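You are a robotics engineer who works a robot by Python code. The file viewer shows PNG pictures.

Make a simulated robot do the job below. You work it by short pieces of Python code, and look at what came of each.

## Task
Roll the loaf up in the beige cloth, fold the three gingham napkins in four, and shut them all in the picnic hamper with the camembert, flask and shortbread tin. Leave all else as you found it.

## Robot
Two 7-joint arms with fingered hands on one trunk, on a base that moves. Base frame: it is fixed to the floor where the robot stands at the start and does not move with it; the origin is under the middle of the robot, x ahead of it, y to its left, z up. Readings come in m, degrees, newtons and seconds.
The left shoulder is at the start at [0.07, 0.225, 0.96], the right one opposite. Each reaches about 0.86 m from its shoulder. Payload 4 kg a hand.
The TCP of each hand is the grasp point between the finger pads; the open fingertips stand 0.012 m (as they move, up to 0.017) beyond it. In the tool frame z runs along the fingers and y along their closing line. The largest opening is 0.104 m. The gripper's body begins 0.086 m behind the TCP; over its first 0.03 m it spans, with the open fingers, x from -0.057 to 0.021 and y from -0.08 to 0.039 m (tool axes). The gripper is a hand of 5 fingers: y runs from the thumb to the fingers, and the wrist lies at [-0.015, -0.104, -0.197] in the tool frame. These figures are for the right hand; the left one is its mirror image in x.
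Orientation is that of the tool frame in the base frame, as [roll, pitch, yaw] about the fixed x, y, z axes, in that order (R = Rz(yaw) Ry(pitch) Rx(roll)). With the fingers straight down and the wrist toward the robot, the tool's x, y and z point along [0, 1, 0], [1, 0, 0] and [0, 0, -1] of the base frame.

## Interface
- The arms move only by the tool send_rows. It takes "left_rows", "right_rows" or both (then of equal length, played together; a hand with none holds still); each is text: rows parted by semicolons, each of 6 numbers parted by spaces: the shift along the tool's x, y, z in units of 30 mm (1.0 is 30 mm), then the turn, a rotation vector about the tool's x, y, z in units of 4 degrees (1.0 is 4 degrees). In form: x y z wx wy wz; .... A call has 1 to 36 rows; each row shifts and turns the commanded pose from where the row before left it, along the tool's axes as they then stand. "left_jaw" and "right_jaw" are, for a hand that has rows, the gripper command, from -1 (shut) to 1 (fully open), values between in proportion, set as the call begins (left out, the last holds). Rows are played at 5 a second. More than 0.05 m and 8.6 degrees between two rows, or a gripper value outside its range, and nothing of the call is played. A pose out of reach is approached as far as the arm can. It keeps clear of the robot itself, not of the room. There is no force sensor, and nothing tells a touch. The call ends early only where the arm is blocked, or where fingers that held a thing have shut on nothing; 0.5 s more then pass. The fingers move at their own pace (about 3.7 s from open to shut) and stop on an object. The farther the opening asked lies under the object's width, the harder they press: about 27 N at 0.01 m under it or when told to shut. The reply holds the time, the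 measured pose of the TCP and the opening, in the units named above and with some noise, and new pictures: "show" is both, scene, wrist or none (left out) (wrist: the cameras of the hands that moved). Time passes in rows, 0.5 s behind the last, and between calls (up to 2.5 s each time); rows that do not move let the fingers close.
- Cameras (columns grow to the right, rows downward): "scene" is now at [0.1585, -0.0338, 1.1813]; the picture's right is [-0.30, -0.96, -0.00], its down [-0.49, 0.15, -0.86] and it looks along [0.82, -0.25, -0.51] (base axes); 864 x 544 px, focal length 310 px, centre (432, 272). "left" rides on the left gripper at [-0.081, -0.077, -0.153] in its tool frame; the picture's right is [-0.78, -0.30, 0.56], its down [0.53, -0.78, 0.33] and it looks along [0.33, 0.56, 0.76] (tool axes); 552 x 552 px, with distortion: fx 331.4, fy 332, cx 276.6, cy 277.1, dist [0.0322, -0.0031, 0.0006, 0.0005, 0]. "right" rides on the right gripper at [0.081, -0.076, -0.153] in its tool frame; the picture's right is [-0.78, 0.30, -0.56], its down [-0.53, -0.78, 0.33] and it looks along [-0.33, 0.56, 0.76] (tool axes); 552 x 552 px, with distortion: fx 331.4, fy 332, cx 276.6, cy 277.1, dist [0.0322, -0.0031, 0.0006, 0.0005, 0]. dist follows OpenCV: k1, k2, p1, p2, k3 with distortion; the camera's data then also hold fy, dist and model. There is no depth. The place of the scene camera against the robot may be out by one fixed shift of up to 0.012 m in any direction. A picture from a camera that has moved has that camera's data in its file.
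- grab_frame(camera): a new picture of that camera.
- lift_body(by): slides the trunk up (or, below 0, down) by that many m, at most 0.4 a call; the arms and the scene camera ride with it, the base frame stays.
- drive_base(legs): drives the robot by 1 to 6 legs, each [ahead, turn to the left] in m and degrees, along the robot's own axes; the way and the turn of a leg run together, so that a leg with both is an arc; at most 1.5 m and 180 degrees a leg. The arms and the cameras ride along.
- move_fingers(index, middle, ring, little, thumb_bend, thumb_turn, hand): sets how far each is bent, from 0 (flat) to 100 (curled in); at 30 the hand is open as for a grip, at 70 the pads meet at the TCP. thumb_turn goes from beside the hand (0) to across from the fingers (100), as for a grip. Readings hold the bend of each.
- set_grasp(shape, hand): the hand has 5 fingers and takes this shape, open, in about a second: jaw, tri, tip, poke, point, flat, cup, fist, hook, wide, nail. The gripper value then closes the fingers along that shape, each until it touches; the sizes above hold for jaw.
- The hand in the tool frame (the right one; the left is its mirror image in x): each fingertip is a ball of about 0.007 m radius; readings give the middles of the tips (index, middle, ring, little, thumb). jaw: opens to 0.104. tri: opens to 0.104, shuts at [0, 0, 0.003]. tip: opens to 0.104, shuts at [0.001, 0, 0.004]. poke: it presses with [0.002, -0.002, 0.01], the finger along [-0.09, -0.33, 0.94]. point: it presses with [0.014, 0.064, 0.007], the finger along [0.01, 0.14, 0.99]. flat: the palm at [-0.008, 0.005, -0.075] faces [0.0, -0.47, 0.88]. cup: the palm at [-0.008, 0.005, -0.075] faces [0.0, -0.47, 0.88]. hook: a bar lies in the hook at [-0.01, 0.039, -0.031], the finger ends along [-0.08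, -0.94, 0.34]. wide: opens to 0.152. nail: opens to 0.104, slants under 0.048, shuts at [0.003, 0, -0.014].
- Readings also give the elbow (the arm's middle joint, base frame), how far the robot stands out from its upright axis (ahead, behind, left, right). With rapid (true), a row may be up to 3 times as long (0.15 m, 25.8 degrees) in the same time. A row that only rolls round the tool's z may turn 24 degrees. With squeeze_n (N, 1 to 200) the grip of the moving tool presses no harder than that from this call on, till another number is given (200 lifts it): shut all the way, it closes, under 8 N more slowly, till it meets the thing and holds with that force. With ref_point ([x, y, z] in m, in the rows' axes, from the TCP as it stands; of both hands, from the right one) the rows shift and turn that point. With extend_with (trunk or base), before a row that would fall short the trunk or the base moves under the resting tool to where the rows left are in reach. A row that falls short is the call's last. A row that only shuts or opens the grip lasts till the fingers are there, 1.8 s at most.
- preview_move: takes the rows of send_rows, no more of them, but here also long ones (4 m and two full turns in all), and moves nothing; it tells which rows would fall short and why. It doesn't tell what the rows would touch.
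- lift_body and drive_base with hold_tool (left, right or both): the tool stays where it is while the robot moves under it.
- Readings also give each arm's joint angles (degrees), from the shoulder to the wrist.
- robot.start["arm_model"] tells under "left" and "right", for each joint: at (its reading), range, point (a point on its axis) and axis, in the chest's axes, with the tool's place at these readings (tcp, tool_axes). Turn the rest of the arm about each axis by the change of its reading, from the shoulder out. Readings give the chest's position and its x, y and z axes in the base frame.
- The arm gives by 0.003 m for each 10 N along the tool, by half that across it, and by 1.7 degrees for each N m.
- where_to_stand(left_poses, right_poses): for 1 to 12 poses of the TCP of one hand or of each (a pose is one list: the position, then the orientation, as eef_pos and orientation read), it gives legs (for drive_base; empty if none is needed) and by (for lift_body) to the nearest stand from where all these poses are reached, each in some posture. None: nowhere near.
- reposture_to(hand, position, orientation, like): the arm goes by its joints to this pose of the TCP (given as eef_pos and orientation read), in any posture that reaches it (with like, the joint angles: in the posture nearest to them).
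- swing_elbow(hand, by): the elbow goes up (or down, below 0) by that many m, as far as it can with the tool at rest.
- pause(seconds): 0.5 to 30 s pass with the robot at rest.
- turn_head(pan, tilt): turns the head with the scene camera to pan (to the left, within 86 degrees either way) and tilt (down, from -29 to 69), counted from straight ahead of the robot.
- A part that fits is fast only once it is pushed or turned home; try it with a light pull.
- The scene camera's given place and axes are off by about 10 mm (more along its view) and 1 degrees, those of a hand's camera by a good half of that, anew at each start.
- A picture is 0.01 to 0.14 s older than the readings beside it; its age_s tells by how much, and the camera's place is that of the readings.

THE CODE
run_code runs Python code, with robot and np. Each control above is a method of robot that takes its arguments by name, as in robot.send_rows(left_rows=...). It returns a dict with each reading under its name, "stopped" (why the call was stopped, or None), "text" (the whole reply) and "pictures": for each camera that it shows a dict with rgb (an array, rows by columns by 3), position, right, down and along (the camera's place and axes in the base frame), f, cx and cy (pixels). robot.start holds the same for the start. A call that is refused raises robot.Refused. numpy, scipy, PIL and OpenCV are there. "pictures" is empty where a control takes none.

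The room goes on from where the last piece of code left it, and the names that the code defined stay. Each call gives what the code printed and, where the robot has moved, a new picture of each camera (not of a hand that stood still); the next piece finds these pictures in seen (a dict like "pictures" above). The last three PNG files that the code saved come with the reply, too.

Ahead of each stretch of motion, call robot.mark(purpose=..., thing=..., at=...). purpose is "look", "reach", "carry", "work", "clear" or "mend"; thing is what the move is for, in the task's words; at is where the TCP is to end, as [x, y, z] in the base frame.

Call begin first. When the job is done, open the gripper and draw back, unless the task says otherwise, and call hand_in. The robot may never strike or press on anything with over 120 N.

Request:
begin()

```text
The code runs in /workdir/runs/start0.
time: 0.0
left_eef_pos: [0.6107, 0.0027, 1.0142]
left_orientation: [180.0, 0.0, 90.0]
left_opening: 0.1038
left_shape: jaw
left_bend: [30.0, 30.0, 30.0, 30.0, 30.0, 97.0]
left_fingertips: [[-0.0054, 0.0583, 0.0033], [0.011, 0.0585, 0.0035], [0.0282, 0.0597, -0.0001], [0.0429, 0.0569, -0.0195], [-0.0004, -0.0587, 0.0022]]
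left_joint angles: [108.6, 10.1, -71.1, 71.0, 67.6, -98.0, 56.3]
left_elbow: [0.379, 0.264, 1.071]
right_eef_pos: [0.3564, -0.3853, 1.0113]
right_orientation: [180.0, -0.2, 90.1]
right_opening: 0.1038
right_shape: jaw
right_bend: [30.0, 30.0, 30.0, 30.0, 30.0, 97.0]
right_fingertips: [[0.0059, 0.0581, 0.0027], [-0.0116, 0.0595, 0.0039], [-0.0275, 0.0594, -0.0001], [-0.0433, 0.0567, -0.0191], [0.0004, -0.0598, 0.0023]]
right_joint angles: [37.7, 126.6, -7.0, 120.0, 120.9, -68.1, 21.4]
right_elbow: [-0.034, -0.491, 1.126]
trunk travel left (down, up): [-0.455, 0.485]
robot x, y, heading: [-0.0027, 0.001, -0.0]
stands out: [0.69, 0.27, 0.34, 0.57]
chest position: [0.0001, -0.0001, 0.9597]
chest axes: [[1.0, 0.0, -0.0001], [0.0, 1.0, 0.0001], [0.0001, -0.0001, 1.0]]
head pan, tilt: [-17.2, 30.8]
at 0 s; pictures: scene, right, left
```

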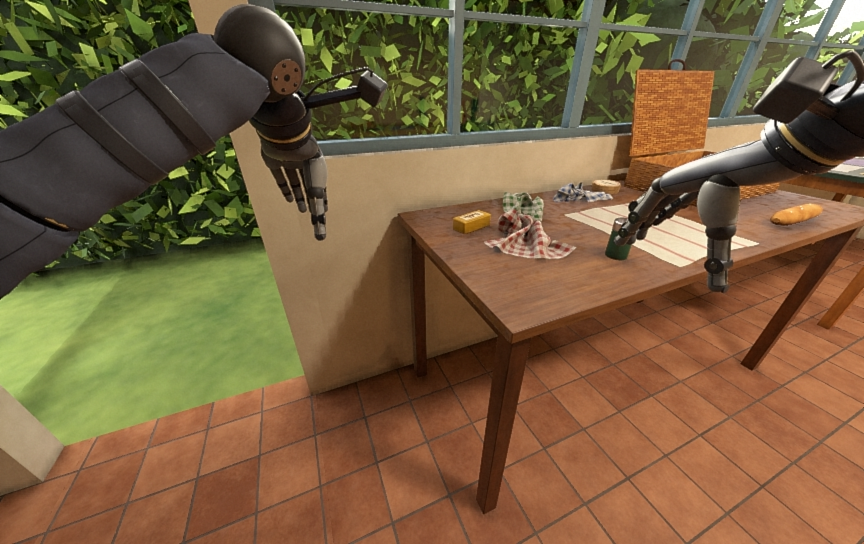

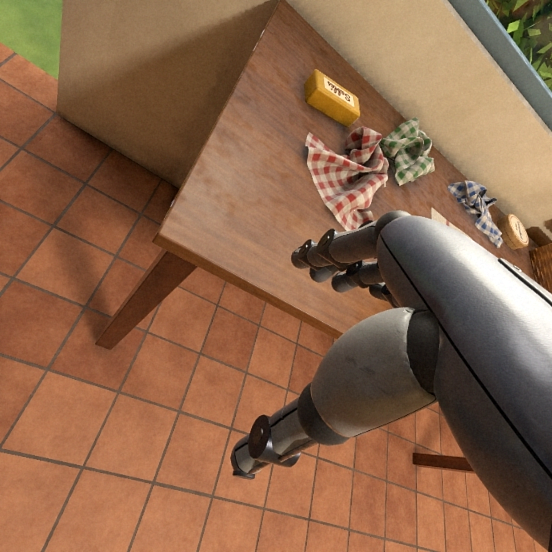

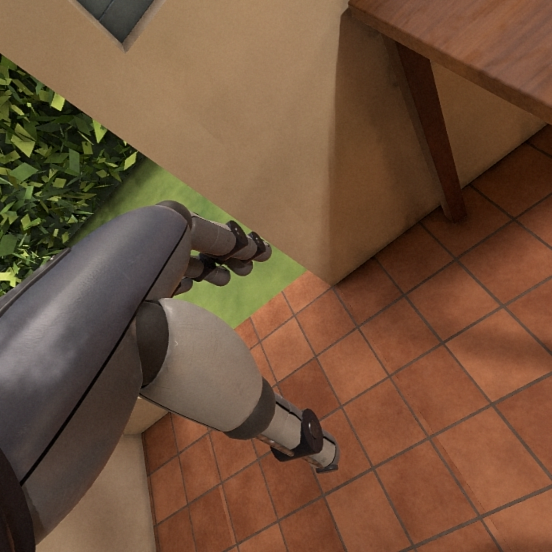

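```python
import json, os
s=robot.start
print(s.keys())
for k,v in s.items():
    if k not in ('pictures','text'):
        print(k, v)
for k,p in s['pictures'].items():
    print(k,{a:b for a,b in p.items() if a!='rgb'})
print([m for m in dir(robot) if not m.startswith('_')])
print(os.listdir('.'))
```

```text
dict_keys(['stopped', 'text', 'time', 'left_eef_pos', 'left_orientation', 'left_opening', 'left_shape', 'left_bend', 'left_fingertips', 'left_joint angles', 'left_elbow', 'right_eef_pos', 'right_orientation', 'right_opening', 'right_shape', 'right_bend', 'right_fingertips', 'right_joint angles', 'right_elbow', 'trunk travel left (down, up)', 'robot x, y, heading', 'stands out', 'chest position', 'chest axes', 'head pan, tilt', 'pictures', 'arm_model'])
stopped None
time 0.0
left_eef_pos [0.6107, 0.0027, 1.0142]
left_orientation [180.0, 0.0, 90.0]
left_opening 0.1038
left_shape jaw
left_bend [30.0, 30.0, 30.0, 30.0, 30.0, 97.0]
left_fingertips [[-0.0054, 0.0583, 0.0033], [0.011, 0.0585, 0.0035], [0.0282, 0.0597, -0.0001], [0.0429, 0.0569, -0.0195], [-0.0004, -0.0587, 0.0022]]
left_joint angles [108.6, 10.1, -71.1, 71.0, 67.6, -98.0, 56.3]
left_elbow [0.379, 0.264, 1.071]
right_eef_pos [0.3564, -0.3853, 1.0113]
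right_orientation [180.0, -0.2, 90.1]
right_opening 0.1038
right_shape jaw
right_bend [30.0, 30.0, 30.0, 30.0, 30.0, 97.0]
right_fingertips [[0.0059, 0.0581, 0.0027], [-0.0116, 0.0595, 0.0039], [-0.0275, 0.0594, -0.0001], [-0.0433, 0.0567, -0.0191], [0.0004, -0.0598, 0.0023]]
right_joint angles [37.7, 126.6, -7.0, 120.0, 120.9, -68.1, 21.4]
right_elbow [-0.034, -0.491, 1.126]
trunk travel left (down, up) [-0.455, 0.485]
robot x, y, heading [-0.0027, 0.001, -0.0]
stands out [0.69, 0.27, 0.34, 0.57]
chest position [0.0001, -0.0001, 0.9597]
chest axes [[1.0, 0.0, -0.0001], [0.0, 1.0, 0.0001], [0.0001, -0.0001, 1.0]]
head pan, tilt [-17.2, 30.8]
arm_model {'left': {'at': [108.63, 10.05, -71.1, 70.98, 67.64, -98.03, 56.32], 'range': [[-66.0, 170.0], [-23.0, 147.0], [-147.0, 147.0], [2.0, 144.0], [-164.0, 164.0], [-115.0, 115.0], [-172.0, 172.0]], 'point': [[0.0699, 0.1551, 0.0001], [0.0699, 0.2251, 0.0], [0.1622, 0.2424, 0.0312], [0.3788, 0.2641, 0.1111], [0.4312, 0.1918, 0.1586], [0.5059, 0.0181, 0.2519], [0.539, 0.0181, 0.208]], 'axis': [[0.0, -1.0, 0.0001], [-0.3196, 0.0001, 0.9476], [-0.933, -0.1746, -0.3146], [0.3559, -0.3191, -0.8784], [-0.3541, 0.8238, -0.4427], [-0.6644, -0.5548, -0.5008], [-0.6022, 0.0005, 0.7984]], 'slides': [False, False, False, False, False, False, False], 'tcp': [0.6104, 0.003, 0.0547], 'tool_axes': [[0.0001, 1.0, -0.0006], [1.0, -0.0001, 0.0004], [0.0004, -0.0006, -1.0]]}, 'right': {'at': [37.75, 126.59, -6.99, 120.0, 120.91, -68.14, 21.37], 'range': [[-66.0, 170.0], [-23.0, 147.0], [-147.0, 147.0], [2.0, 144.0], [-164.0, 164.0], [-115.0, 115.0], [-172.0, 172.0]], 'point': [[0.0699, -0.1549, 0.0001], [0.0699, -0.2249, 0.0001], [0.0337, -0.3043, 0.0468], [-0.0337, -0.4912, 0.1663], [0.0591, -0.4723, 0.2019], [0.2518, -0.4009, 0.2491], [0.2848, -0.4007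, 0.2051]], 'axis': [[0.0, -1.0, 0.0001], [-0.7906, -0.0001, -0.6123], [-0.365, -0.8029, 0.4714], [-0.3917, 0.5918, 0.7046], [0.9139, 0.3387, 0.2236], [0.2924, -0.9316, 0.2158], [0.6014, 0.0037, -0.7989]], 'slides': [False, False, False, False, False, False, False], 'tcp': [0.3561, -0.385, 0.0518], 'tool_axes': [[-0.0013, 1.0, 0.0036], [1.0, 0.0013, -0.0005], [-0.0005, 0.0036, -1.0]]}}
scene {'position': array([ 0.1585, -0.0338,  1.1813]), 'right': array([-2.960e-01, -9.552e-01, -1.000e-04]), 'down': array([-0.4889,  0.1516, -0.8591]), 'along': array([ 0.8206, -0.2543, -0.5119]), 'f': 310.1, 'cx': 432.0, 'cy': 272.0, 'age_s': 0.022}
right {'position': array([ 0.2804, -0.3048,  1.1647]), 'right': array([ 0.2976, -0.7777,  0.5537]), 'down': array([-0.776 , -0.535 , -0.3342]), 'along': array([ 0.5562, -0.3302, -0.7627]), 'f': 331.4, 'cx': 276.6, 'cy': 277.1, 'fy': 332.0, 'dist': array([ 0.0322, -0.0031,  0.0006,  0.0005,  0.    ]), 'model': 'radial', 'age_s': 0.034}
left {'position': array([ 0.5335, -0.0784,  1.1677]), 'right': array([-0.2954, -0.7765, -0.5566]), 'down': array([-0.7768,  0.5344, -0.3332]), 'along': array([ 0.5561,  0.3339, -0.7611]), 'f': 331.4, 'cx': 276.6, 'cy': 277.1, 'fy': 332.0, 'dist': array([ 0.0322, -0.0031,  0.0006,  0.0005,  0.    ]), 'model': 'radial', 'age_s': 0.043}
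['Refused', 'start']
['now.json', '.link', '.new', '.mark', '.shown', 'printed.txt', 'pics']
at 0 s; pictures: none, as the robot has not moved
```

```python
import numpy as np, cv2
from PIL import Image, ImageDraw
from scipy.spatial.transform import Rotation as Rot
np.set_printoptions(precision=4,suppress=True,linewidth=160)
def ray(p,u,v):
    if 'dist' in p and p['dist'] is not None:
        K=np.array([[p['f'],0,p['cx']],[0,p.get('fy',p['f']),p['cy']],[0,0,1.]])
        q=cv2.undistortPoints(np.array([[[u,v]]],float),K,np.array(p['dist'],float))[0,0]
    else:
        q=[(u-p['cx'])/p['f'],(v-p['cy'])/p['f']]
    d=np.array(p['along'])+q[0]*np.array(p['right'])+q[1]*np.array(p['down'])
    return np.array(p['position']),d/np.linalg.norm(d)
def onz(p,u,v,z):
    o,d=ray(p,u,v); return o+d*(z-o[2])/d[2]
def tri(*obs):
    A=np.zeros((3,3));b=np.zeros(3);rs=[]
    for p,u,v in obs:
        o,d=ray(p,u,v);M=np.eye(3)-np.outer(d,d);A+=M;b+=M@o;rs.append((o,M))
    x=np.linalg.solve(A,b)
    return x,[round(float(np.linalg.norm(M@(x-o))),4) for o,M in rs]
def proj(p,X):
    X=np.atleast_2d(np.array(X,float))-np.array(p['position'])
    c=np.stack([X@np.array(p['right']),X@np.array(p['down']),X@np.array(p['along'])],1)
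    x=c[:,0]/c[:,2];y=c[:,1]/c[:,2]
    if 'dist' in p and p['dist'] is not None:
        k1,k2,p1,p2,k3=p['dist'];r2=x*x+y*y;g=1+k1*r2+k2*r2*r2+k3*r2**3
        x,y=x*g+2*p1*x*y+p2*(r2+2*x*x),y*g+p1*(r2+2*y*y)+2*p2*x*y
    return np.stack([p['cx']+p['f']*x,p['cy']+p.get('fy',p['f'])*y],1)
def crop(p,box,scale,name,grid=20):
    im=Image.fromarray(p['rgb'] if isinstance(p,dict) else p).crop(box)
    im=im.resize((int(im.width*scale),int(im.height*scale)),Image.LANCZOS)
    d=ImageDraw.Draw(im)
    if grid:
        for x in range((box[0]//grid+1)*grid,box[2],grid):
            X=(x+0.5-box[0])*scale; d.line([X,0,X,6],fill=(255,255,0)); d.text((X+2,6),str(x),fill=(255,255,0))
        for y in range((box[1]//grid+1)*grid,box[3],grid):
            Y=(y+0.5-box[1])*scale; d.line([0,Y,6,Y],fill=(255,255,0)); d.text((8,Y-5),str(y),fill=(255,255,0))
    im.save(name)
P0=robot.start['pictures']
sc,rc,lc=P0['scene'],P0['right'],P0['left']
print(tri((sc,512,333),(rc,158,235)))
print(tri((sc,398,214),(rc,280,0)))
print(onz(sc,487,513,0),onz(sc,752,370,0),onz(sc,420,377,0), onz(rc,104,348,0))
crop(sc,(420,40,864,340),3,'a.png')
```

```text
(array([ 0.5058, -0.2953,  0.8041]), [0.0094, 0.0094])
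(array([ 1.19  , -0.2282,  0.7972]), [0.0005, 0.0005])
[ 0.5472 -0.3401  0.    ] [ 0.7023 -1.8311  0.    ] [ 1.1393 -0.2781  0.    ] [ 0.5287 -0.3484  0.    ]
at 0 s; pictures: a.png
```

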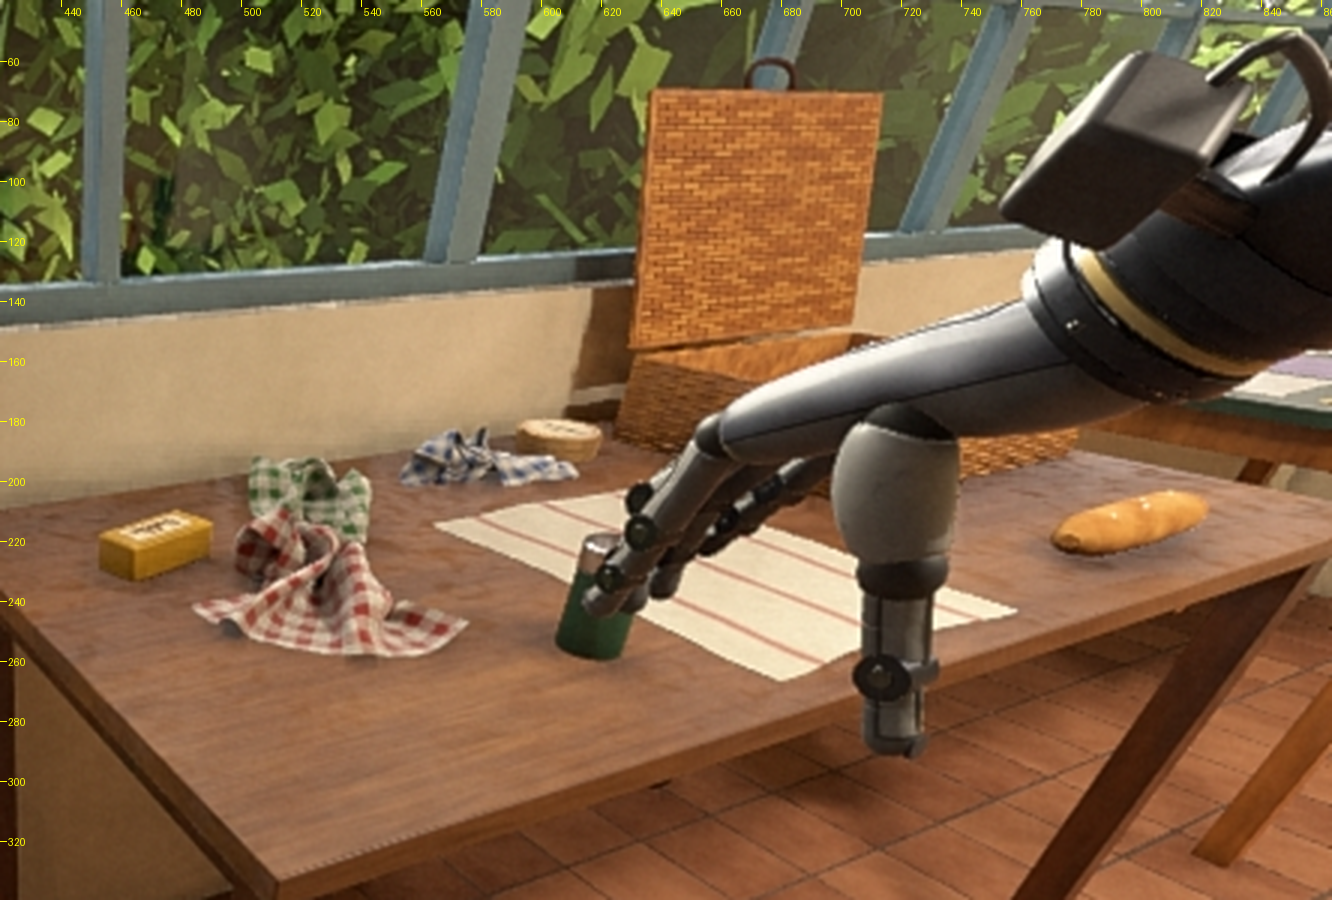

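```python
for z in (0.75,0.78):
    print(z)
    for n,(u,v) in dict(FL=(512,333),BL=(398,214),Fmid=(700,271),Fr=(864,219),clothNL=(680,266),clothNR=(759,243),clothFL=(565,214),tin=(470,228),red=(530,240),green=(522,210),blue=(580,197),cam=(606,190),flask=(617,255),loaf1=(771,222),loaf2=(822,212),hamBL=(625,186),hamFR=(779,191)).items():
        print(n,onz(sc,u,v,z))
    print('R',onz(rc,158,235,z),onz(rc,280,0,z),onz(rc,335,328,z))
print(tri((sc,487,241),(rc,307,133)),tri((sc,575,247),(rc,346,228)))
crop(rc,(120,0,552,300),3,'a.png')
```

```text
0.75
FL [ 0.569  -0.3321  0.75  ]
BL [ 1.3184 -0.2523  0.75  ]
Fmid [ 0.6382 -0.9488  0.75  ]
Fr [ 0.7393 -1.9362  0.75  ]
clothNL [ 0.6751 -0.9229  0.75  ]
clothNR [ 0.7122 -1.3085  0.75  ]
clothFL [ 1.1225 -0.8839  0.75  ]
tin [ 1.1026 -0.4682  0.75  ]
red [ 0.9507 -0.6164  0.75  ]
green [ 1.214  -0.7462  0.75  ]
blue [ 1.2894 -1.0928  0.75  ]
cam [ 1.3455 -1.2914  0.75  ]
flask [ 0.7809 -0.8062  0.75  ]
loaf1 [ 0.8235 -1.5615  0.75  ]
loaf2 [ 0.8357 -1.8859  0.75  ]
hamBL [ 1.3749 -1.4376  0.75  ]
hamFR [ 1.0839 -2.0774  0.75  ]
R [ 0.5281 -0.2982  0.75  ] [ 1.3052 -0.2186  0.75  ] [ 0.5639 -0.6224  0.75  ]
0.78
FL [ 0.5404 -0.3113  0.78  ]
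BL [ 1.2377 -0.2371  0.78  ]
Fmid [ 0.6048 -0.8852  0.78  ]
Fr [ 0.6989 -1.8039  0.78  ]
clothNL [ 0.6392 -0.8611  0.78  ]
clothNR [ 0.6737 -1.2198  0.78  ]
clothFL [ 1.0554 -0.8248  0.78  ]
tin [ 1.0369 -0.438   0.78  ]
red [ 0.8956 -0.5759  0.78  ]
green [ 1.1405 -0.6966  0.78  ]
blue [ 1.2108 -1.0191  0.78  ]
cam [ 1.263  -1.2039  0.78  ]
flask [ 0.7376 -0.7524  0.78  ]
loaf1 [ 0.7772 -1.4553  0.78  ]
loaf2 [ 0.7886 -1.7571  0.78  ]
hamBL [ 1.2903 -1.3399  0.78  ]
hamFR [ 1.0195 -1.9353  0.78  ]
R [ 0.5102 -0.2987  0.78  ] [ 1.2311 -0.2248  0.78  ] [ 0.5434 -0.5995  0.78  ]
(array([ 0.855 , -0.41  ,  0.8138]), [0.0039, 0.0039]) (array([ 0.6259, -0.496 ,  0.8895]), [0.0054, 0.0054])
at 0 s; pictures: a.png
```

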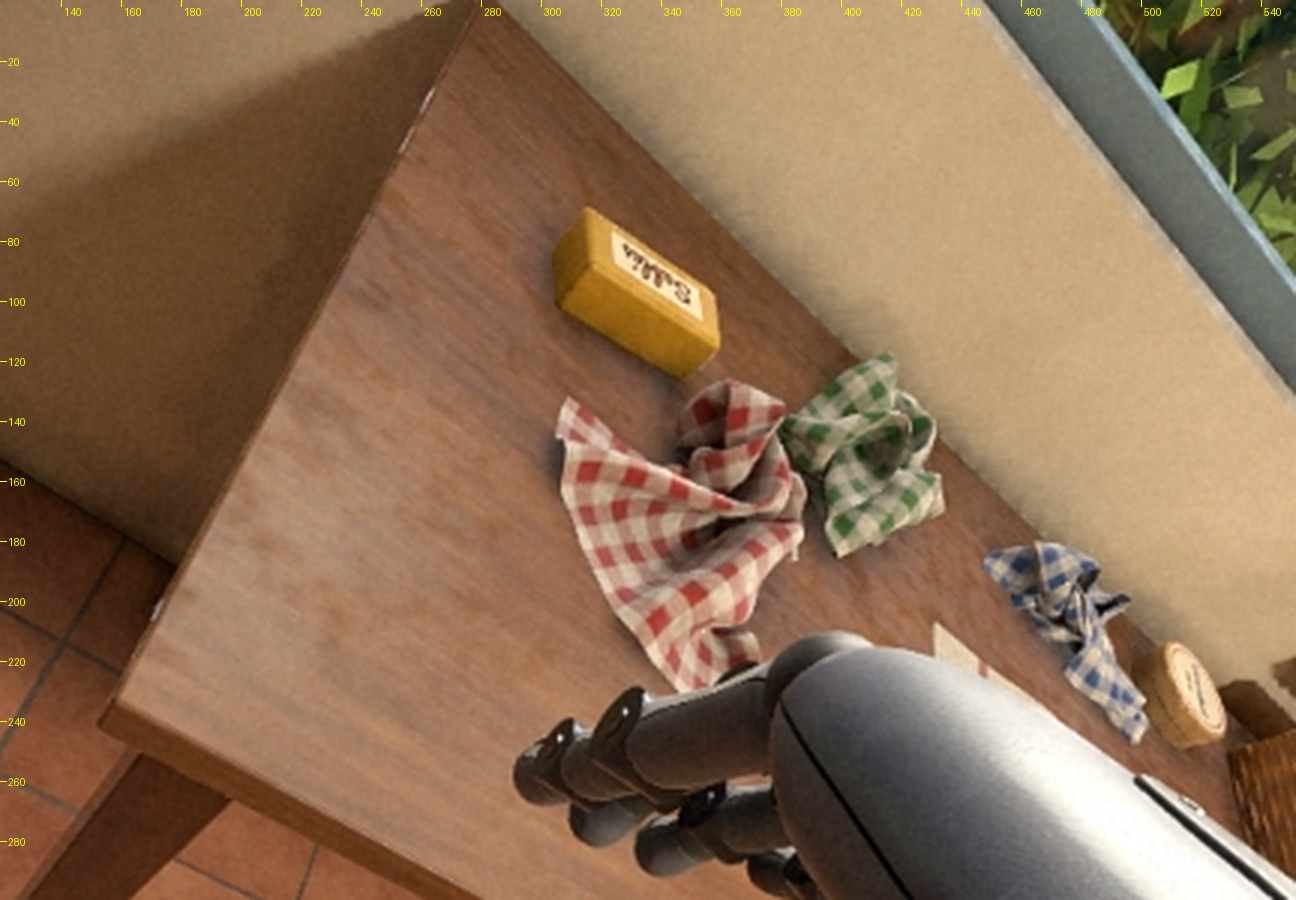

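```python
robot.mark(purpose="look",thing="floor along the table",at=[0.3564,-0.3853,1.0113])
r=robot.turn_head(pan=-70,tilt=38)
print(r['text'])
P1=r['pictures']['scene']
```

```text
time: 1.6
left_eef_pos: [0.6107, 0.0027, 1.0142]
left_orientation: [180.0, 0.0, 90.0]
left_opening: 0.1038
left_shape: jaw
left_bend: [30.0, 30.0, 30.0, 30.0, 30.0, 97.0]
left_fingertips: [[-0.0054, 0.0583, 0.0033], [0.011, 0.0585, 0.0035], [0.0282, 0.0597, -0.0001], [0.0429, 0.0569, -0.0195], [-0.0004, -0.0587, 0.0022]]
left_joint angles: [108.6, 10.0, -71.1, 71.0, 67.6, -98.0, 56.3]
left_elbow: [0.379, 0.264, 1.071]
right_eef_pos: [0.3564, -0.3853, 1.0113]
right_orientation: [180.0, -0.2, 90.1]
right_opening: 0.1038
right_shape: jaw
right_bend: [30.0, 30.0, 30.0, 30.0, 30.0, 97.0]
right_fingertips: [[0.0059, 0.0581, 0.0027], [-0.0116, 0.0595, 0.0039], [-0.0275, 0.0594, -0.0001], [-0.0433, 0.0567, -0.0191], [0.0004, -0.0598, 0.0023]]
right_joint angles: [37.7, 126.6, -7.0, 120.0, 120.9, -68.1, 21.4]
right_elbow: [-0.034, -0.491, 1.126]
trunk travel left (down, up): [-0.455, 0.485]
robot x, y, heading: [-0.0027, 0.001, -0.0]
stands out: [0.69, 0.27, 0.34, 0.57]
chest position: [0.0001, -0.0002, 0.9597]
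chest axes: [[1.0, 0.0, -0.0001], [0.0, 1.0, 0.0002], [0.0001, -0.0002, 1.0]]
head pan, tilt: [-70.0, 37.9]
at 2 s; pictures: scene
```

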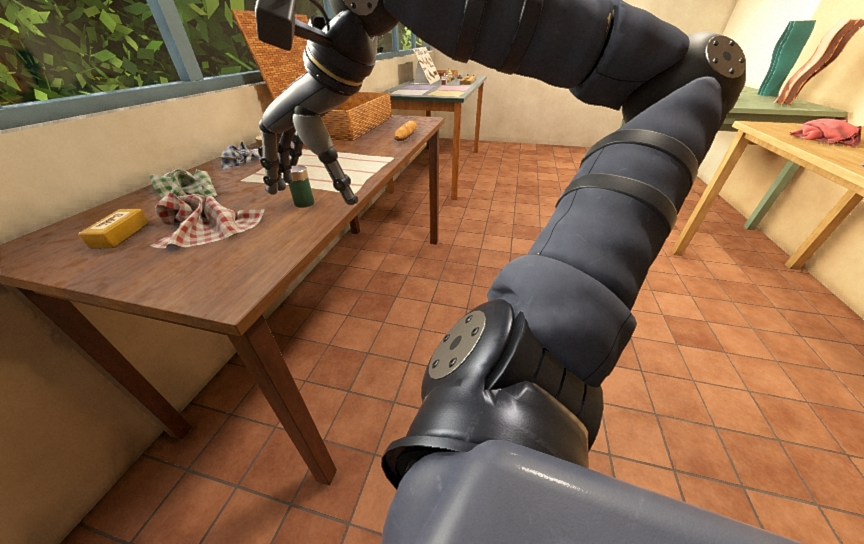

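```python
print('wood table leg',onz(P1,678,253,0),onz(P1,794,268,0),'far table leg',onz(P1,454,199,0),'our legs',onz(P1,434,244,0),onz(P1,325,483,0),onz(P1,180,437,0))
print(tri((sc,512,333),(P1,237,324)),tri((sc,512,333),(P1,237,324),(rc,158,235)))
for z in (0.75,0.78): print(onz(P1,237,324,z),onz(P1,443,118,z),onz(P1,340,220,z))
AM=robot.start['arm_model']
def rotm(a,t):
    return Rot.from_rotvec(np.array(a)/np.linalg.norm(a)*np.radians(t)).as_matrix()
print(np.array(AM['left']['tool_axes']))
def fk(h,q,full=False):
    m=AM[h];R=np.eye(3);t=np.zeros(3);pts=[];axs=[]
    for i in range(7):
        p=np.array(m['point'][i]);a=np.array(m['axis'][i])
        pts.append(R@p+t);axs.append(R@a)
        Ri=rotm(a,q[i]-m['at'][i]);t=R@(p-Ri@p)+t;R=R@Ri
    P=R@np.array(m['tcp'])+t;RT=R@np.array(m['tool_axes']).T
    return (P,RT,np.array(pts),np.array(axs)) if full else (P,RT)
for h in ('left','right'):
    P,RT,pts,axs=fk(h,[0,0,0,0,0,0,0],True);print(h,P,RT,pts,axs,sep='\n')
```

```text
wood table leg [-0.8679 -2.2608  0.    ] [-1.5063 -2.3174  0.    ] far table leg [ 0.7731 -2.5539  0.    ] our legs [ 0.6933 -1.8101  0.    ] [ 0.544  -0.3348  0.    ] [ 1.1267 -0.2776  0.    ]
(array([ 0.6717, -0.4063,  0.64  ]), [0.0017, 0.0017]) (array([ 0.5009, -0.3009,  0.8036]), [0.0163, 0.0146, 0.0046])
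[ 0.5481 -0.3414  0.75  ] [ 0.724 -2.048  0.75 ] [ 0.5918 -0.7388  0.75  ]
[ 0.515  -0.3242  0.78  ] [ 0.6782 -1.9081  0.78  ] [ 0.5555 -0.693   0.78  ]
[[ 0.0001  1.     -0.0006]
 [ 1.     -0.0001  0.0004]
 [ 0.0004 -0.0006 -1.    ]]
left
[ 0.0346  0.2101 -0.8602]
[[-0.      0.7986 -0.6018]
 [ 1.     -0.     -0.    ]
 [-0.     -0.6018 -0.7986]]
[[ 0.0699  0.1551  0.0001]
 [ 0.0698  0.2251  0.0001]
 [ 0.0699  0.2251 -0.0988]
 [ 0.0899  0.2251 -0.3298]
 [ 0.0699  0.2251 -0.429 ]
 [ 0.0699  0.2251 -0.6398]
 [ 0.0699  0.2251 -0.6948]]
[[ 0.     -1.      0.0001]
 [ 1.      0.      0.0001]
 [-0.0001  0.      1.    ]
 [ 0.0001 -1.      0.    ]
 [-0.0002  0.0001  1.    ]
 [ 0.     -1.     -0.    ]
 [-0.0001  0.      1.    ]]
right
[ 0.0347 -0.21   -0.8603]
[[ 0.      0.7987 -0.6017]
 [ 1.     -0.0002 -0.0002]
 [-0.0003 -0.6017 -0.7987]]
[[ 0.0699 -0.1549  0.0001]
 [ 0.0699 -0.2249  0.0001]
 [ 0.0699 -0.225  -0.0989]
 [ 0.0899 -0.225  -0.3299]
 [ 0.0699 -0.225  -0.429 ]
 [ 0.07   -0.225  -0.6399]
 [ 0.0699 -0.225  -0.6949]]
[[ 0.     -1.      0.0001]
 [-1.     -0.     -0.0001]
 [ 0.0001 -0.0001 -1.    ]
 [ 0.0001 -1.0001  0.0002]
 [ 0.0002 -0.0002 -1.    ]
 [ 0.     -1.      0.0002]
 [ 0.0001 -0.0002 -1.    ]]
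at 2 s; pictures: none, as the robot has not moved
```

```python
from scipy.optimize import least_squares
S={}
def upd(r):
    for k,v in r.items():
        if k not in('pictures','text'): S[k]=v
    return r
upd(r)
def Rof(o): return Rot.from_euler('xyz',o,degrees=True).as_matrix()
def eul(R): return [float(x) for x in Rot.from_matrix(R).as_euler('xyz',degrees=True)]
def Rz(a): return rotm([0,0,1],a)
def Ry(a): return rotm([0,1,0],a)
def Rx(a): return rotm([1,0,0],a)
RD=np.array([[0,1,0],[1,0,0],[0,0,-1.]])
def pose(h): return np.array(S[h+'_eef_pos'],float),Rof(S[h+'_orientation'])
def chest(): return np.array(S['chest position'],float),np.array(S['chest axes'],float).T
def ik(h,p,R,q0=None,ch=None,w=0.002):
    c,C=ch if ch is not None else chest()
    pl=C.T@(np.array(p)-c);Rl=C.T@R
    q0=np.array(S[h+'_joint angles'] if q0 is None else q0,float)
    rg=np.array(AM[h]['range']);lo=rg[:,0]+2;hi=rg[:,1]-2
    def f(q):
        P,RT=fk(h,q)
        return np.r_[(P-pl)*10,Rot.from_matrix(RT@Rl.T).as_rotvec()*2,np.radians(q-q0)*w]
    s=least_squares(f,np.clip(q0,lo+.1,hi-.1),bounds=(lo,hi),x_scale=30)
    P,RT,pts,_=fk(h,s.x,True)
    return s.x.round(1),round(float(np.linalg.norm(P-pl)),4),round(float(np.degrees(Rot.from_matrix(RT@Rl.T).magnitude())),1),(C@pts[3]+c).round(3)
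for h,sg in(('left',1),('right',-1)):
    for q0 in ([10,30,-20,90,0,-40,0],[10,50,-20,100,60,-60,30],None):
        print(h,ik(h,[0.45,0.3*sg,0.96-0.15],RD,q0))
```

```text
left (array([  30.7,   44.3,   -1.2,  132.7,   48.8, -113. ,   31.8]), 0.0, 0.0, array([0.208, 0.455, 0.767]))
left (array([ 35.7,  64.2, -15.7, 132.7,  59.8, -95.8,  44.5]), 0.0, 0.0, array([0.172, 0.52 , 0.85 ]))
left (array([ 92. ,  80.5, -81.6, 132.7,  67.6, -74.9,  54.8]), 0.0, 0.0, array([0.144, 0.547, 0.965]))
right (array([  30.7,   44.4,   -1.2,  132.7,   48.8, -113. ,   31.8]), 0.0, 0.0, array([ 0.208, -0.456,  0.767]))
right (array([ 35.7,  64.1, -15.7, 132.7,  59.8, -95.8,  44.5]), 0.0, 0.0, array([ 0.172, -0.52 ,  0.85 ]))
right (array([-13.6, 121. ,  10.8, 132.7,  73.1, -45.2,  66.9]), 0.0, 0.0, array([ 0.13 , -0.506,  1.123]))
at 2 s; pictures: none, as the robot has not moved
```

```python
robot.mark(purpose="reach",thing="ready posture for the table",at=[0.40,0.30,1.02])
r=upd(robot.lift_body(by=0.30,hold_tool='both'))
print(r['text'])
for h,sg in(('left',1),('right',-1)):
    q=ik(h,[0.40,0.30*sg,1.02],RD,[5,45,-15,115,50,-70,35]);print(q)
```

```text
time: 6.6
left_eef_pos: [0.6112, 0.0025, 1.0136]
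left_orientation: [180.0, 0.0, 90.0]
left_opening: 0.1038
left_shape: jaw
left_bend: [30.0, 30.0, 30.0, 30.0, 30.0, 97.0]
left_fingertips: [[-0.0054, 0.0583, 0.0033], [0.011, 0.0585, 0.0035], [0.0282, 0.0597, -0.0001], [0.0429, 0.0569, -0.0195], [-0.0004, -0.0587, 0.0022]]
left_joint angles: [81.4, 17.4, -86.7, 88.8, 46.4, -79.2, 74.4]
left_elbow: [0.387, 0.305, 1.211]
right_eef_pos: [0.3566, -0.3856, 1.0107]
right_orientation: [-179.9, -0.2, 90.0]
right_opening: 0.1038
right_shape: jaw
right_bend: [30.0, 30.0, 30.0, 30.0, 30.0, 97.0]
right_fingertips: [[0.0059, 0.0581, 0.0027], [-0.0116, 0.0595, 0.0039], [-0.0275, 0.0594, -0.0001], [-0.0433, 0.0567, -0.0191], [0.0004, -0.0598, 0.0023]]
right_joint angles: [37.6, 112.3, -61.0, 139.8, 51.3, -35.9, 56.8]
right_elbow: [0.011, -0.537, 1.35]
trunk travel left (down, up): [-0.755, 0.185]
robot x, y, heading: [-0.0027, 0.001, -0.0]
stands out: [0.69, 0.27, 0.37, 0.61]
chest position: [0.0003, -0.0002, 1.2574]
chest axes: [[1.0, 0.0, -0.0002], [0.0, 1.0, 0.0002], [0.0002, -0.0002, 1.0]]
head pan, tilt: [-70.0, 37.9]
(array([ -0.2,  59.6,   2.9, 142. ,  46. , -88.2,  41.6]), 0.0005, 0.1, array([0.09 , 0.51 , 1.092]))
(array([  0.8,  52.1,   5.4, 142. ,  43.8, -93.8,  36. ]), 0.0005, 0.1, array([ 0.093, -0.487,  1.057]))
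at 7 s; pictures: scene
```

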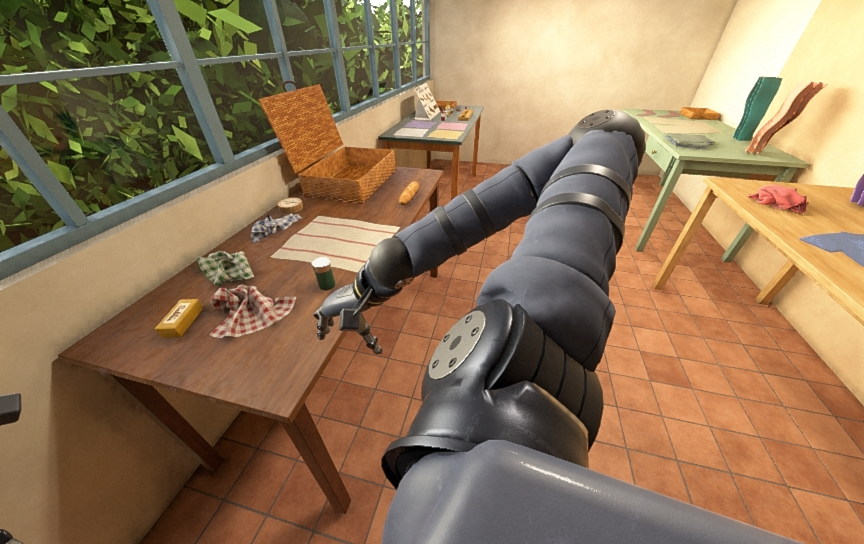

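```python
P2=seen['scene']
print({a:b for a,b in P2.items() if a!='rgb'})
print(tri((P2,290,420),(P1,237,324)),tri((P2,442,170),(P1,443,118)),tri((P2,290,420),(P1,237,324),(sc,512,333),(rc,158,235)),tri((P2,58,355),(sc,398,214),(rc,280,0)))
for n,(u,v) in dict(FL=(290,420),FR=(442,170),BL=(58,355)).items(): print(n,onz(P2,u,v,0.77))
crop(P2,(140,70,460,350),4,'a.png')
for h,sg in(('left',1),('right',-1)):
    q=ik(h,[0.46,0.30*sg,0.99],RD,[5,45,-15,115,50,-70,35]);print(q)
```

```text
{'position': array([ 0.0871, -0.1015,  1.4651]), 'right': array([-0.9399, -0.3415,  0.0001]), 'down': array([-0.2101,  0.5779, -0.7886]), 'along': array([ 0.2693, -0.7412, -0.6149]), 'f': 310.1, 'cx': 432.0, 'cy': 272.0, 'age_s': 0.028}
(array([ 0.4835, -0.3068,  0.8088]), [0.0009, 0.0009]) (array([ 0.685 , -1.9295,  0.7754]), [0.0002, 0.0002]) (array([ 0.4943, -0.3013,  0.8073]), [0.0103, 0.0112, 0.0203, 0.0022]) (array([ 1.1643, -0.2317,  0.8064]), [0.0095, 0.0083, 0.0014])
FL [ 0.5074 -0.3182  0.77  ]
FR [ 0.6895 -1.9439  0.77  ]
BL [ 1.2202 -0.2485  0.77  ]
(array([ 11.8,  55.6, -11.6, 130. ,  40.6, -83.9,  38.4]), 0.0, 0.0, array([0.128, 0.495, 1.076]))
(array([ 11.9,  55.6, -11.6, 130. ,  40.6, -83.9,  38.4]), 0.0, 0.0, array([ 0.128, -0.495,  1.076]))
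at 7 s; pictures: a.png
```

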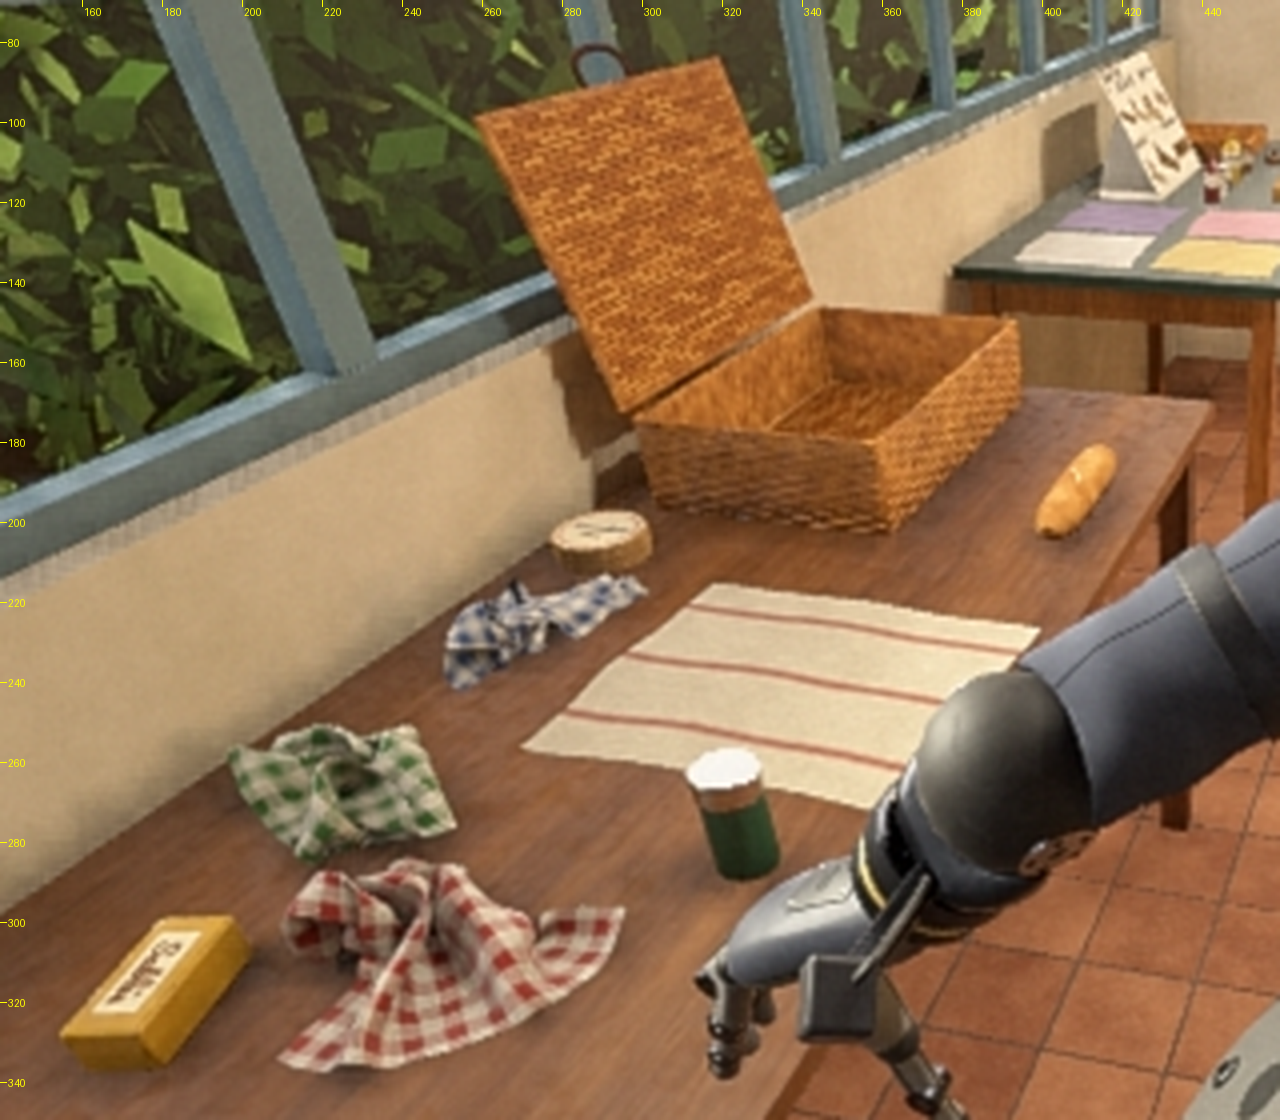

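```python
robot.mark(purpose="reach",thing="ready posture for the table",at=[0.46,0.30,1.02])
for h,sg in(('left',1),('right',-1)):
    q=ik(h,[0.46,0.30*sg,1.02],RD,[5,45,-15,115,50,-70,35])
    r=upd(robot.reposture_to(hand=h,position=[0.46,0.30*sg,1.02],orientation=[180,0,90],like=[float(x) for x in q[0]]))
    print(q,S[h+'_joint angles'],S['stopped'])
print(S['stands out'])
robot.mark(purpose="reach",thing="beige cloth and loaf",at=[0.68,-1.30,1.02])
r=upd(robot.drive_base(legs=[[0,-90],[0.87,0],[0.27,96.4]]))
r=upd(robot.turn_head(pan=0,tilt=52))
print(r['text'])
```

```text
(array([ 16.7,  56.8, -11.1, 131.1,  44.7, -88.1,  39. ]), 0.0, 0.0, array([0.142, 0.499, 1.087])) [16.4, 56.7, -11.4, 130.9, 44.2, -87.8, 39.1] None
(array([ 16.2,  56.7, -11.1, 131. ,  44.2, -87.7,  39. ]), 0.0, 0.0, array([ 0.14 , -0.499,  1.089])) [16.4, 56.9, -11.4, 131.0, 44.6, -87.6, 39.2] None
[0.54, 0.27, 0.58, 0.58]
time: 26.6
left_eef_pos: [0.6007, -0.6713, 1.02]
left_orientation: [-179.9, 0.0, 97.4]
left_opening: 0.1038
left_shape: jaw
left_bend: [30.0, 30.0, 30.0, 30.0, 30.0, 97.0]
left_fingertips: [[-0.0054, 0.0583, 0.0033], [0.011, 0.0585, 0.0035], [0.0282, 0.0597, -0.0001], [0.0429, 0.0569, -0.0195], [-0.0004, -0.0587, 0.0022]]
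left_joint angles: [16.5, 56.8, -11.4, 131.0, 44.4, -87.9, 39.2]
left_elbow: [0.259, -0.515, 1.089]
right_eef_pos: [0.6775, -1.2659, 1.0196]
right_orientation: [-179.9, 0.0, 97.4]
right_opening: 0.1038
right_shape: jaw
right_bend: [30.0, 30.0, 30.0, 30.0, 30.0, 97.0]
right_fingertips: [[0.0059, 0.0581, 0.0027], [-0.0116, 0.0595, 0.0039], [-0.0275, 0.0594, -0.0001], [-0.0433, 0.0567, -0.0191], [0.0004, -0.0598, 0.0023]]
right_joint angles: [16.5, 56.9, -11.5, 131.0, 44.5, -87.6, 39.2]
right_elbow: [0.387, -1.505, 1.09]
trunk travel left (down, up): [-0.755, 0.185]
robot x, y, heading: [0.1833, -1.0272, 7.5]
stands out: [0.54, 0.27, 0.58, 0.58]
chest position: [0.1831, -1.0277, 1.26]
chest axes: [[0.9918, 0.1281, -0.0001], [-0.1281, 0.9918, 0.0], [0.0001, 0.0, 1.0]]
head pan, tilt: [0.1, 52.0]
at 27 s; pictures: scene, right, left
```

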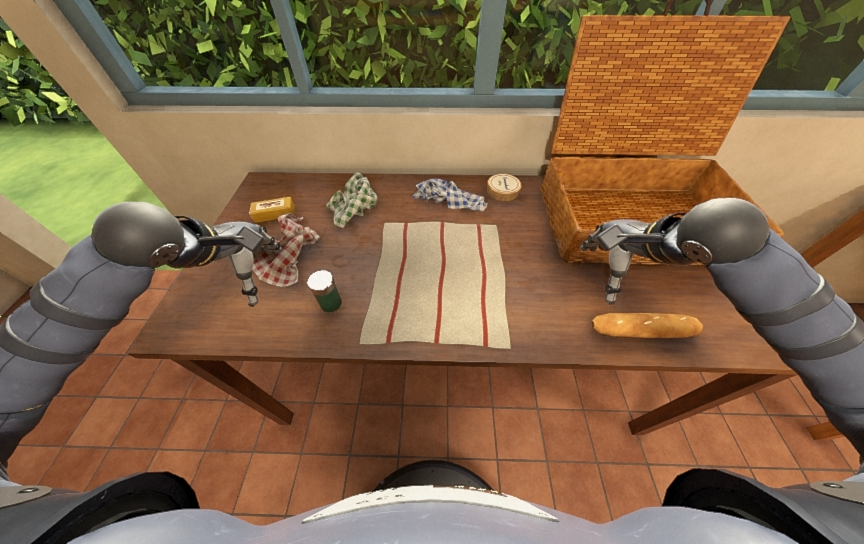

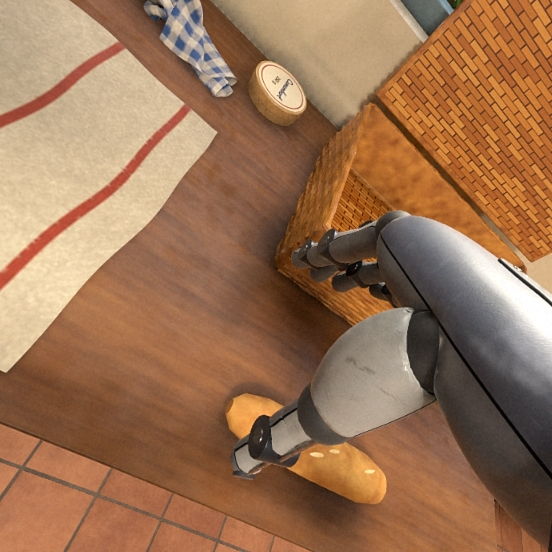

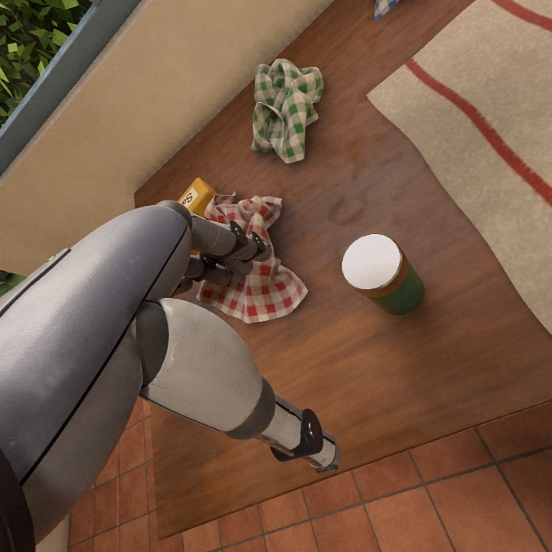

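```python
A=dict(seen); 
for k,p in A.items(): print(k,{a:b for a,b in p.items() if a in('position','right','down','along')})
crop(A['scene'],(220,150,540,380),4,'a.png')
crop(A['scene'],(520,0,840,390),3,'b.png')
crop(A['right'],(0,0,552,552),2,'c.png')
```

```text
scene {'position': array([ 0.3238, -1.0094,  1.4432]), 'right': array([ 0.129 , -0.9916,  0.    ]), 'down': array([-0.7811, -0.1016, -0.616 ]), 'along': array([ 0.6109,  0.0795, -0.7877])}
right {'position': array([ 0.5919, -1.1952,  1.1728]), 'right': array([ 0.3947, -0.7314,  0.556 ]), 'down': array([-0.702 , -0.6305, -0.3312]), 'along': array([ 0.5928, -0.2597, -0.7623])}
left {'position': array([ 0.5351, -0.7617,  1.1735]), 'right': array([-0.1936, -0.8081, -0.5565]), 'down': array([-0.8404,  0.4292, -0.3309]), 'along': array([ 0.5062,  0.4036, -0.7621])}
at 27 s; pictures: a.png, b.png, c.png
```

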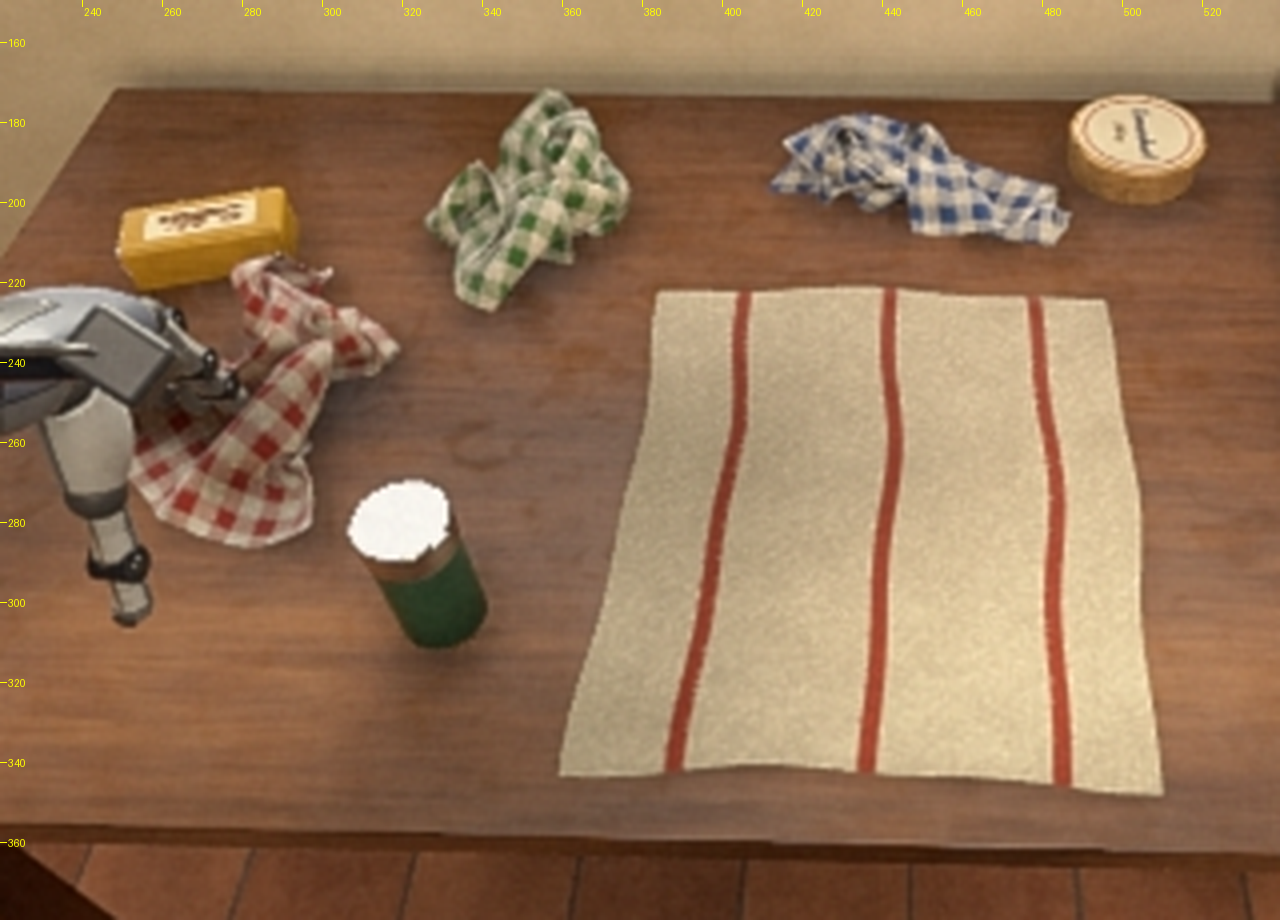

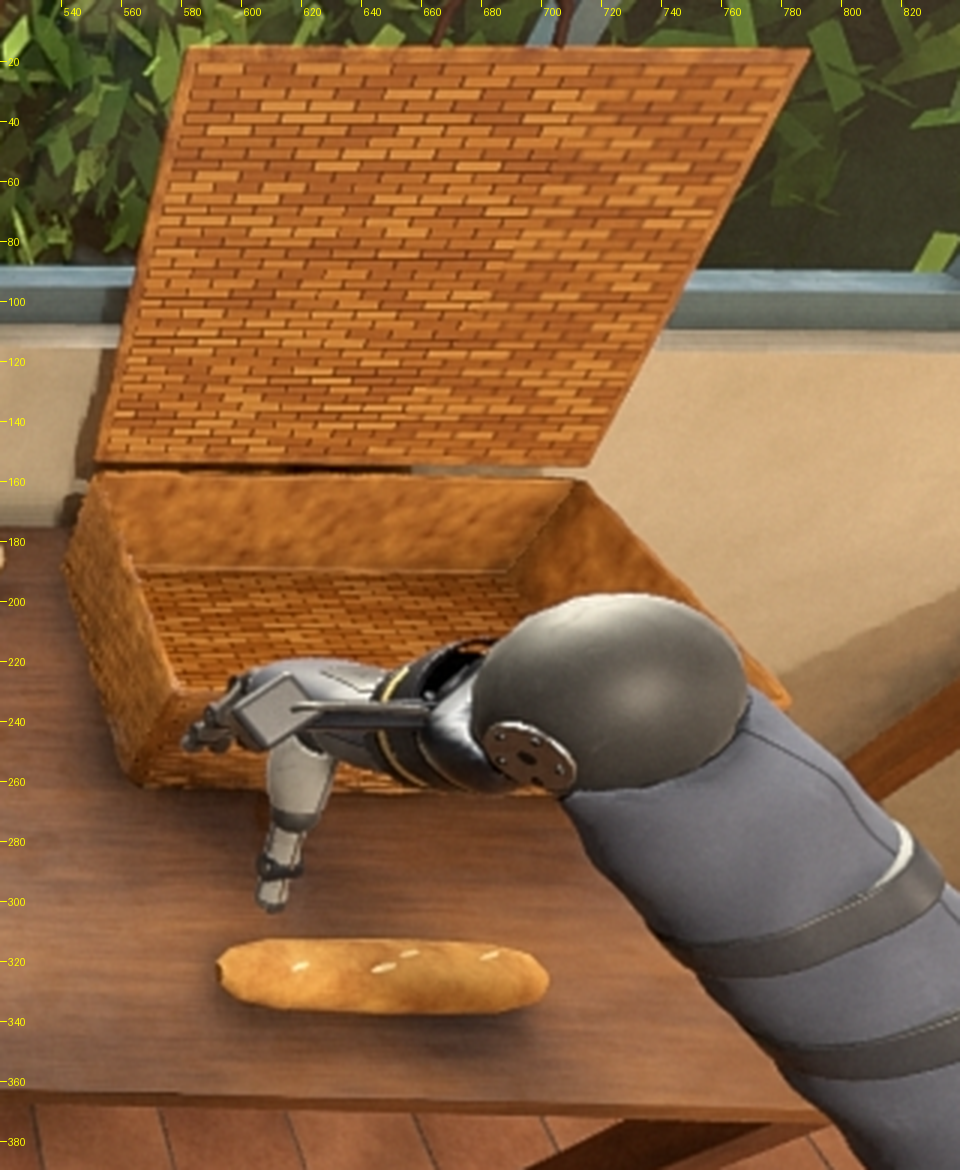

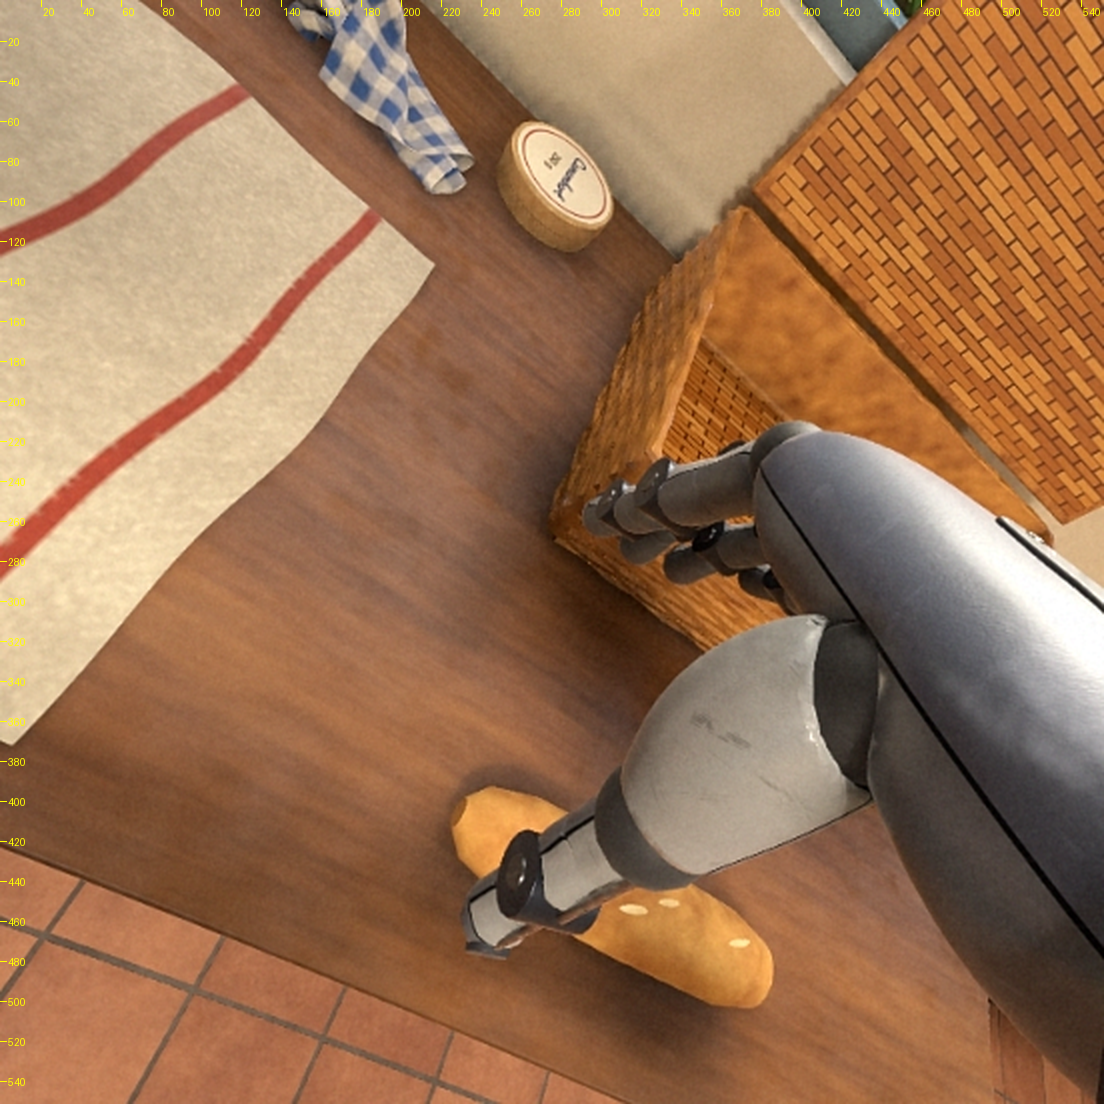

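```python
crop(A['left'],(0,0,552,552),2,'a.png')
crop(A['scene'],(100,150,400,400),4,'b.png')
for a in [((A['scene'],495.5,224),(A['right'],216.5,131.5)),((A['scene'],510,347.5),(A['right'],5.5,371.5)),((A['scene'],383.5,222),(A['left'],367,95)),((A['scene'],441.5,221.3),(A['right'],122,45)),((A['scene'],405,222),(A['left'],409,62))]:
    print(tri(*a))
def tips(h):
    p,R=pose(h);return p+np.array(S[h+'_fingertips'])@R.T
for h in('left','right'):
    print(h,proj(A['scene'],tips(h)),proj(A[h],tips(h)))
```

```text
(array([ 1.0548, -1.1133,  0.7734]), [0.0017, 0.0017])
(array([ 0.6199, -1.1464,  0.8177]), [0.0094, 0.0094])
(array([ 0.9669, -0.7842,  0.8257]), [0.0002, 0.0002])
(array([ 1.0304, -0.9467,  0.7875]), [0.0015, 0.0015])
(array([ 0.9735, -0.8463,  0.8255]), [0.001, 0.001])
left [[271.4159 253.5642]
 [262.547  253.5536]
 [252.5019 251.7498]
 [238.6496 245.603 ]
 [244.546  308.0841]] [[259.2526 257.9812]
 [241.0531 271.2293]
 [218.8686 281.5496]
 [183.1384 287.2673]
 [316.4827 450.8057]]
right [[592.7399 253.7921]
 [601.7644 253.6549]
 [611.4392 252.2421]
 [625.7851 246.2231]
 [619.9521 309.1322]] [[293.9843 258.596 ]
 [312.9835 271.965 ]
 [333.8119 282.5857]
 [370.444  289.3554]
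 [235.4567 455.8628]]
at 27 s; pictures: a.png, b.png
```

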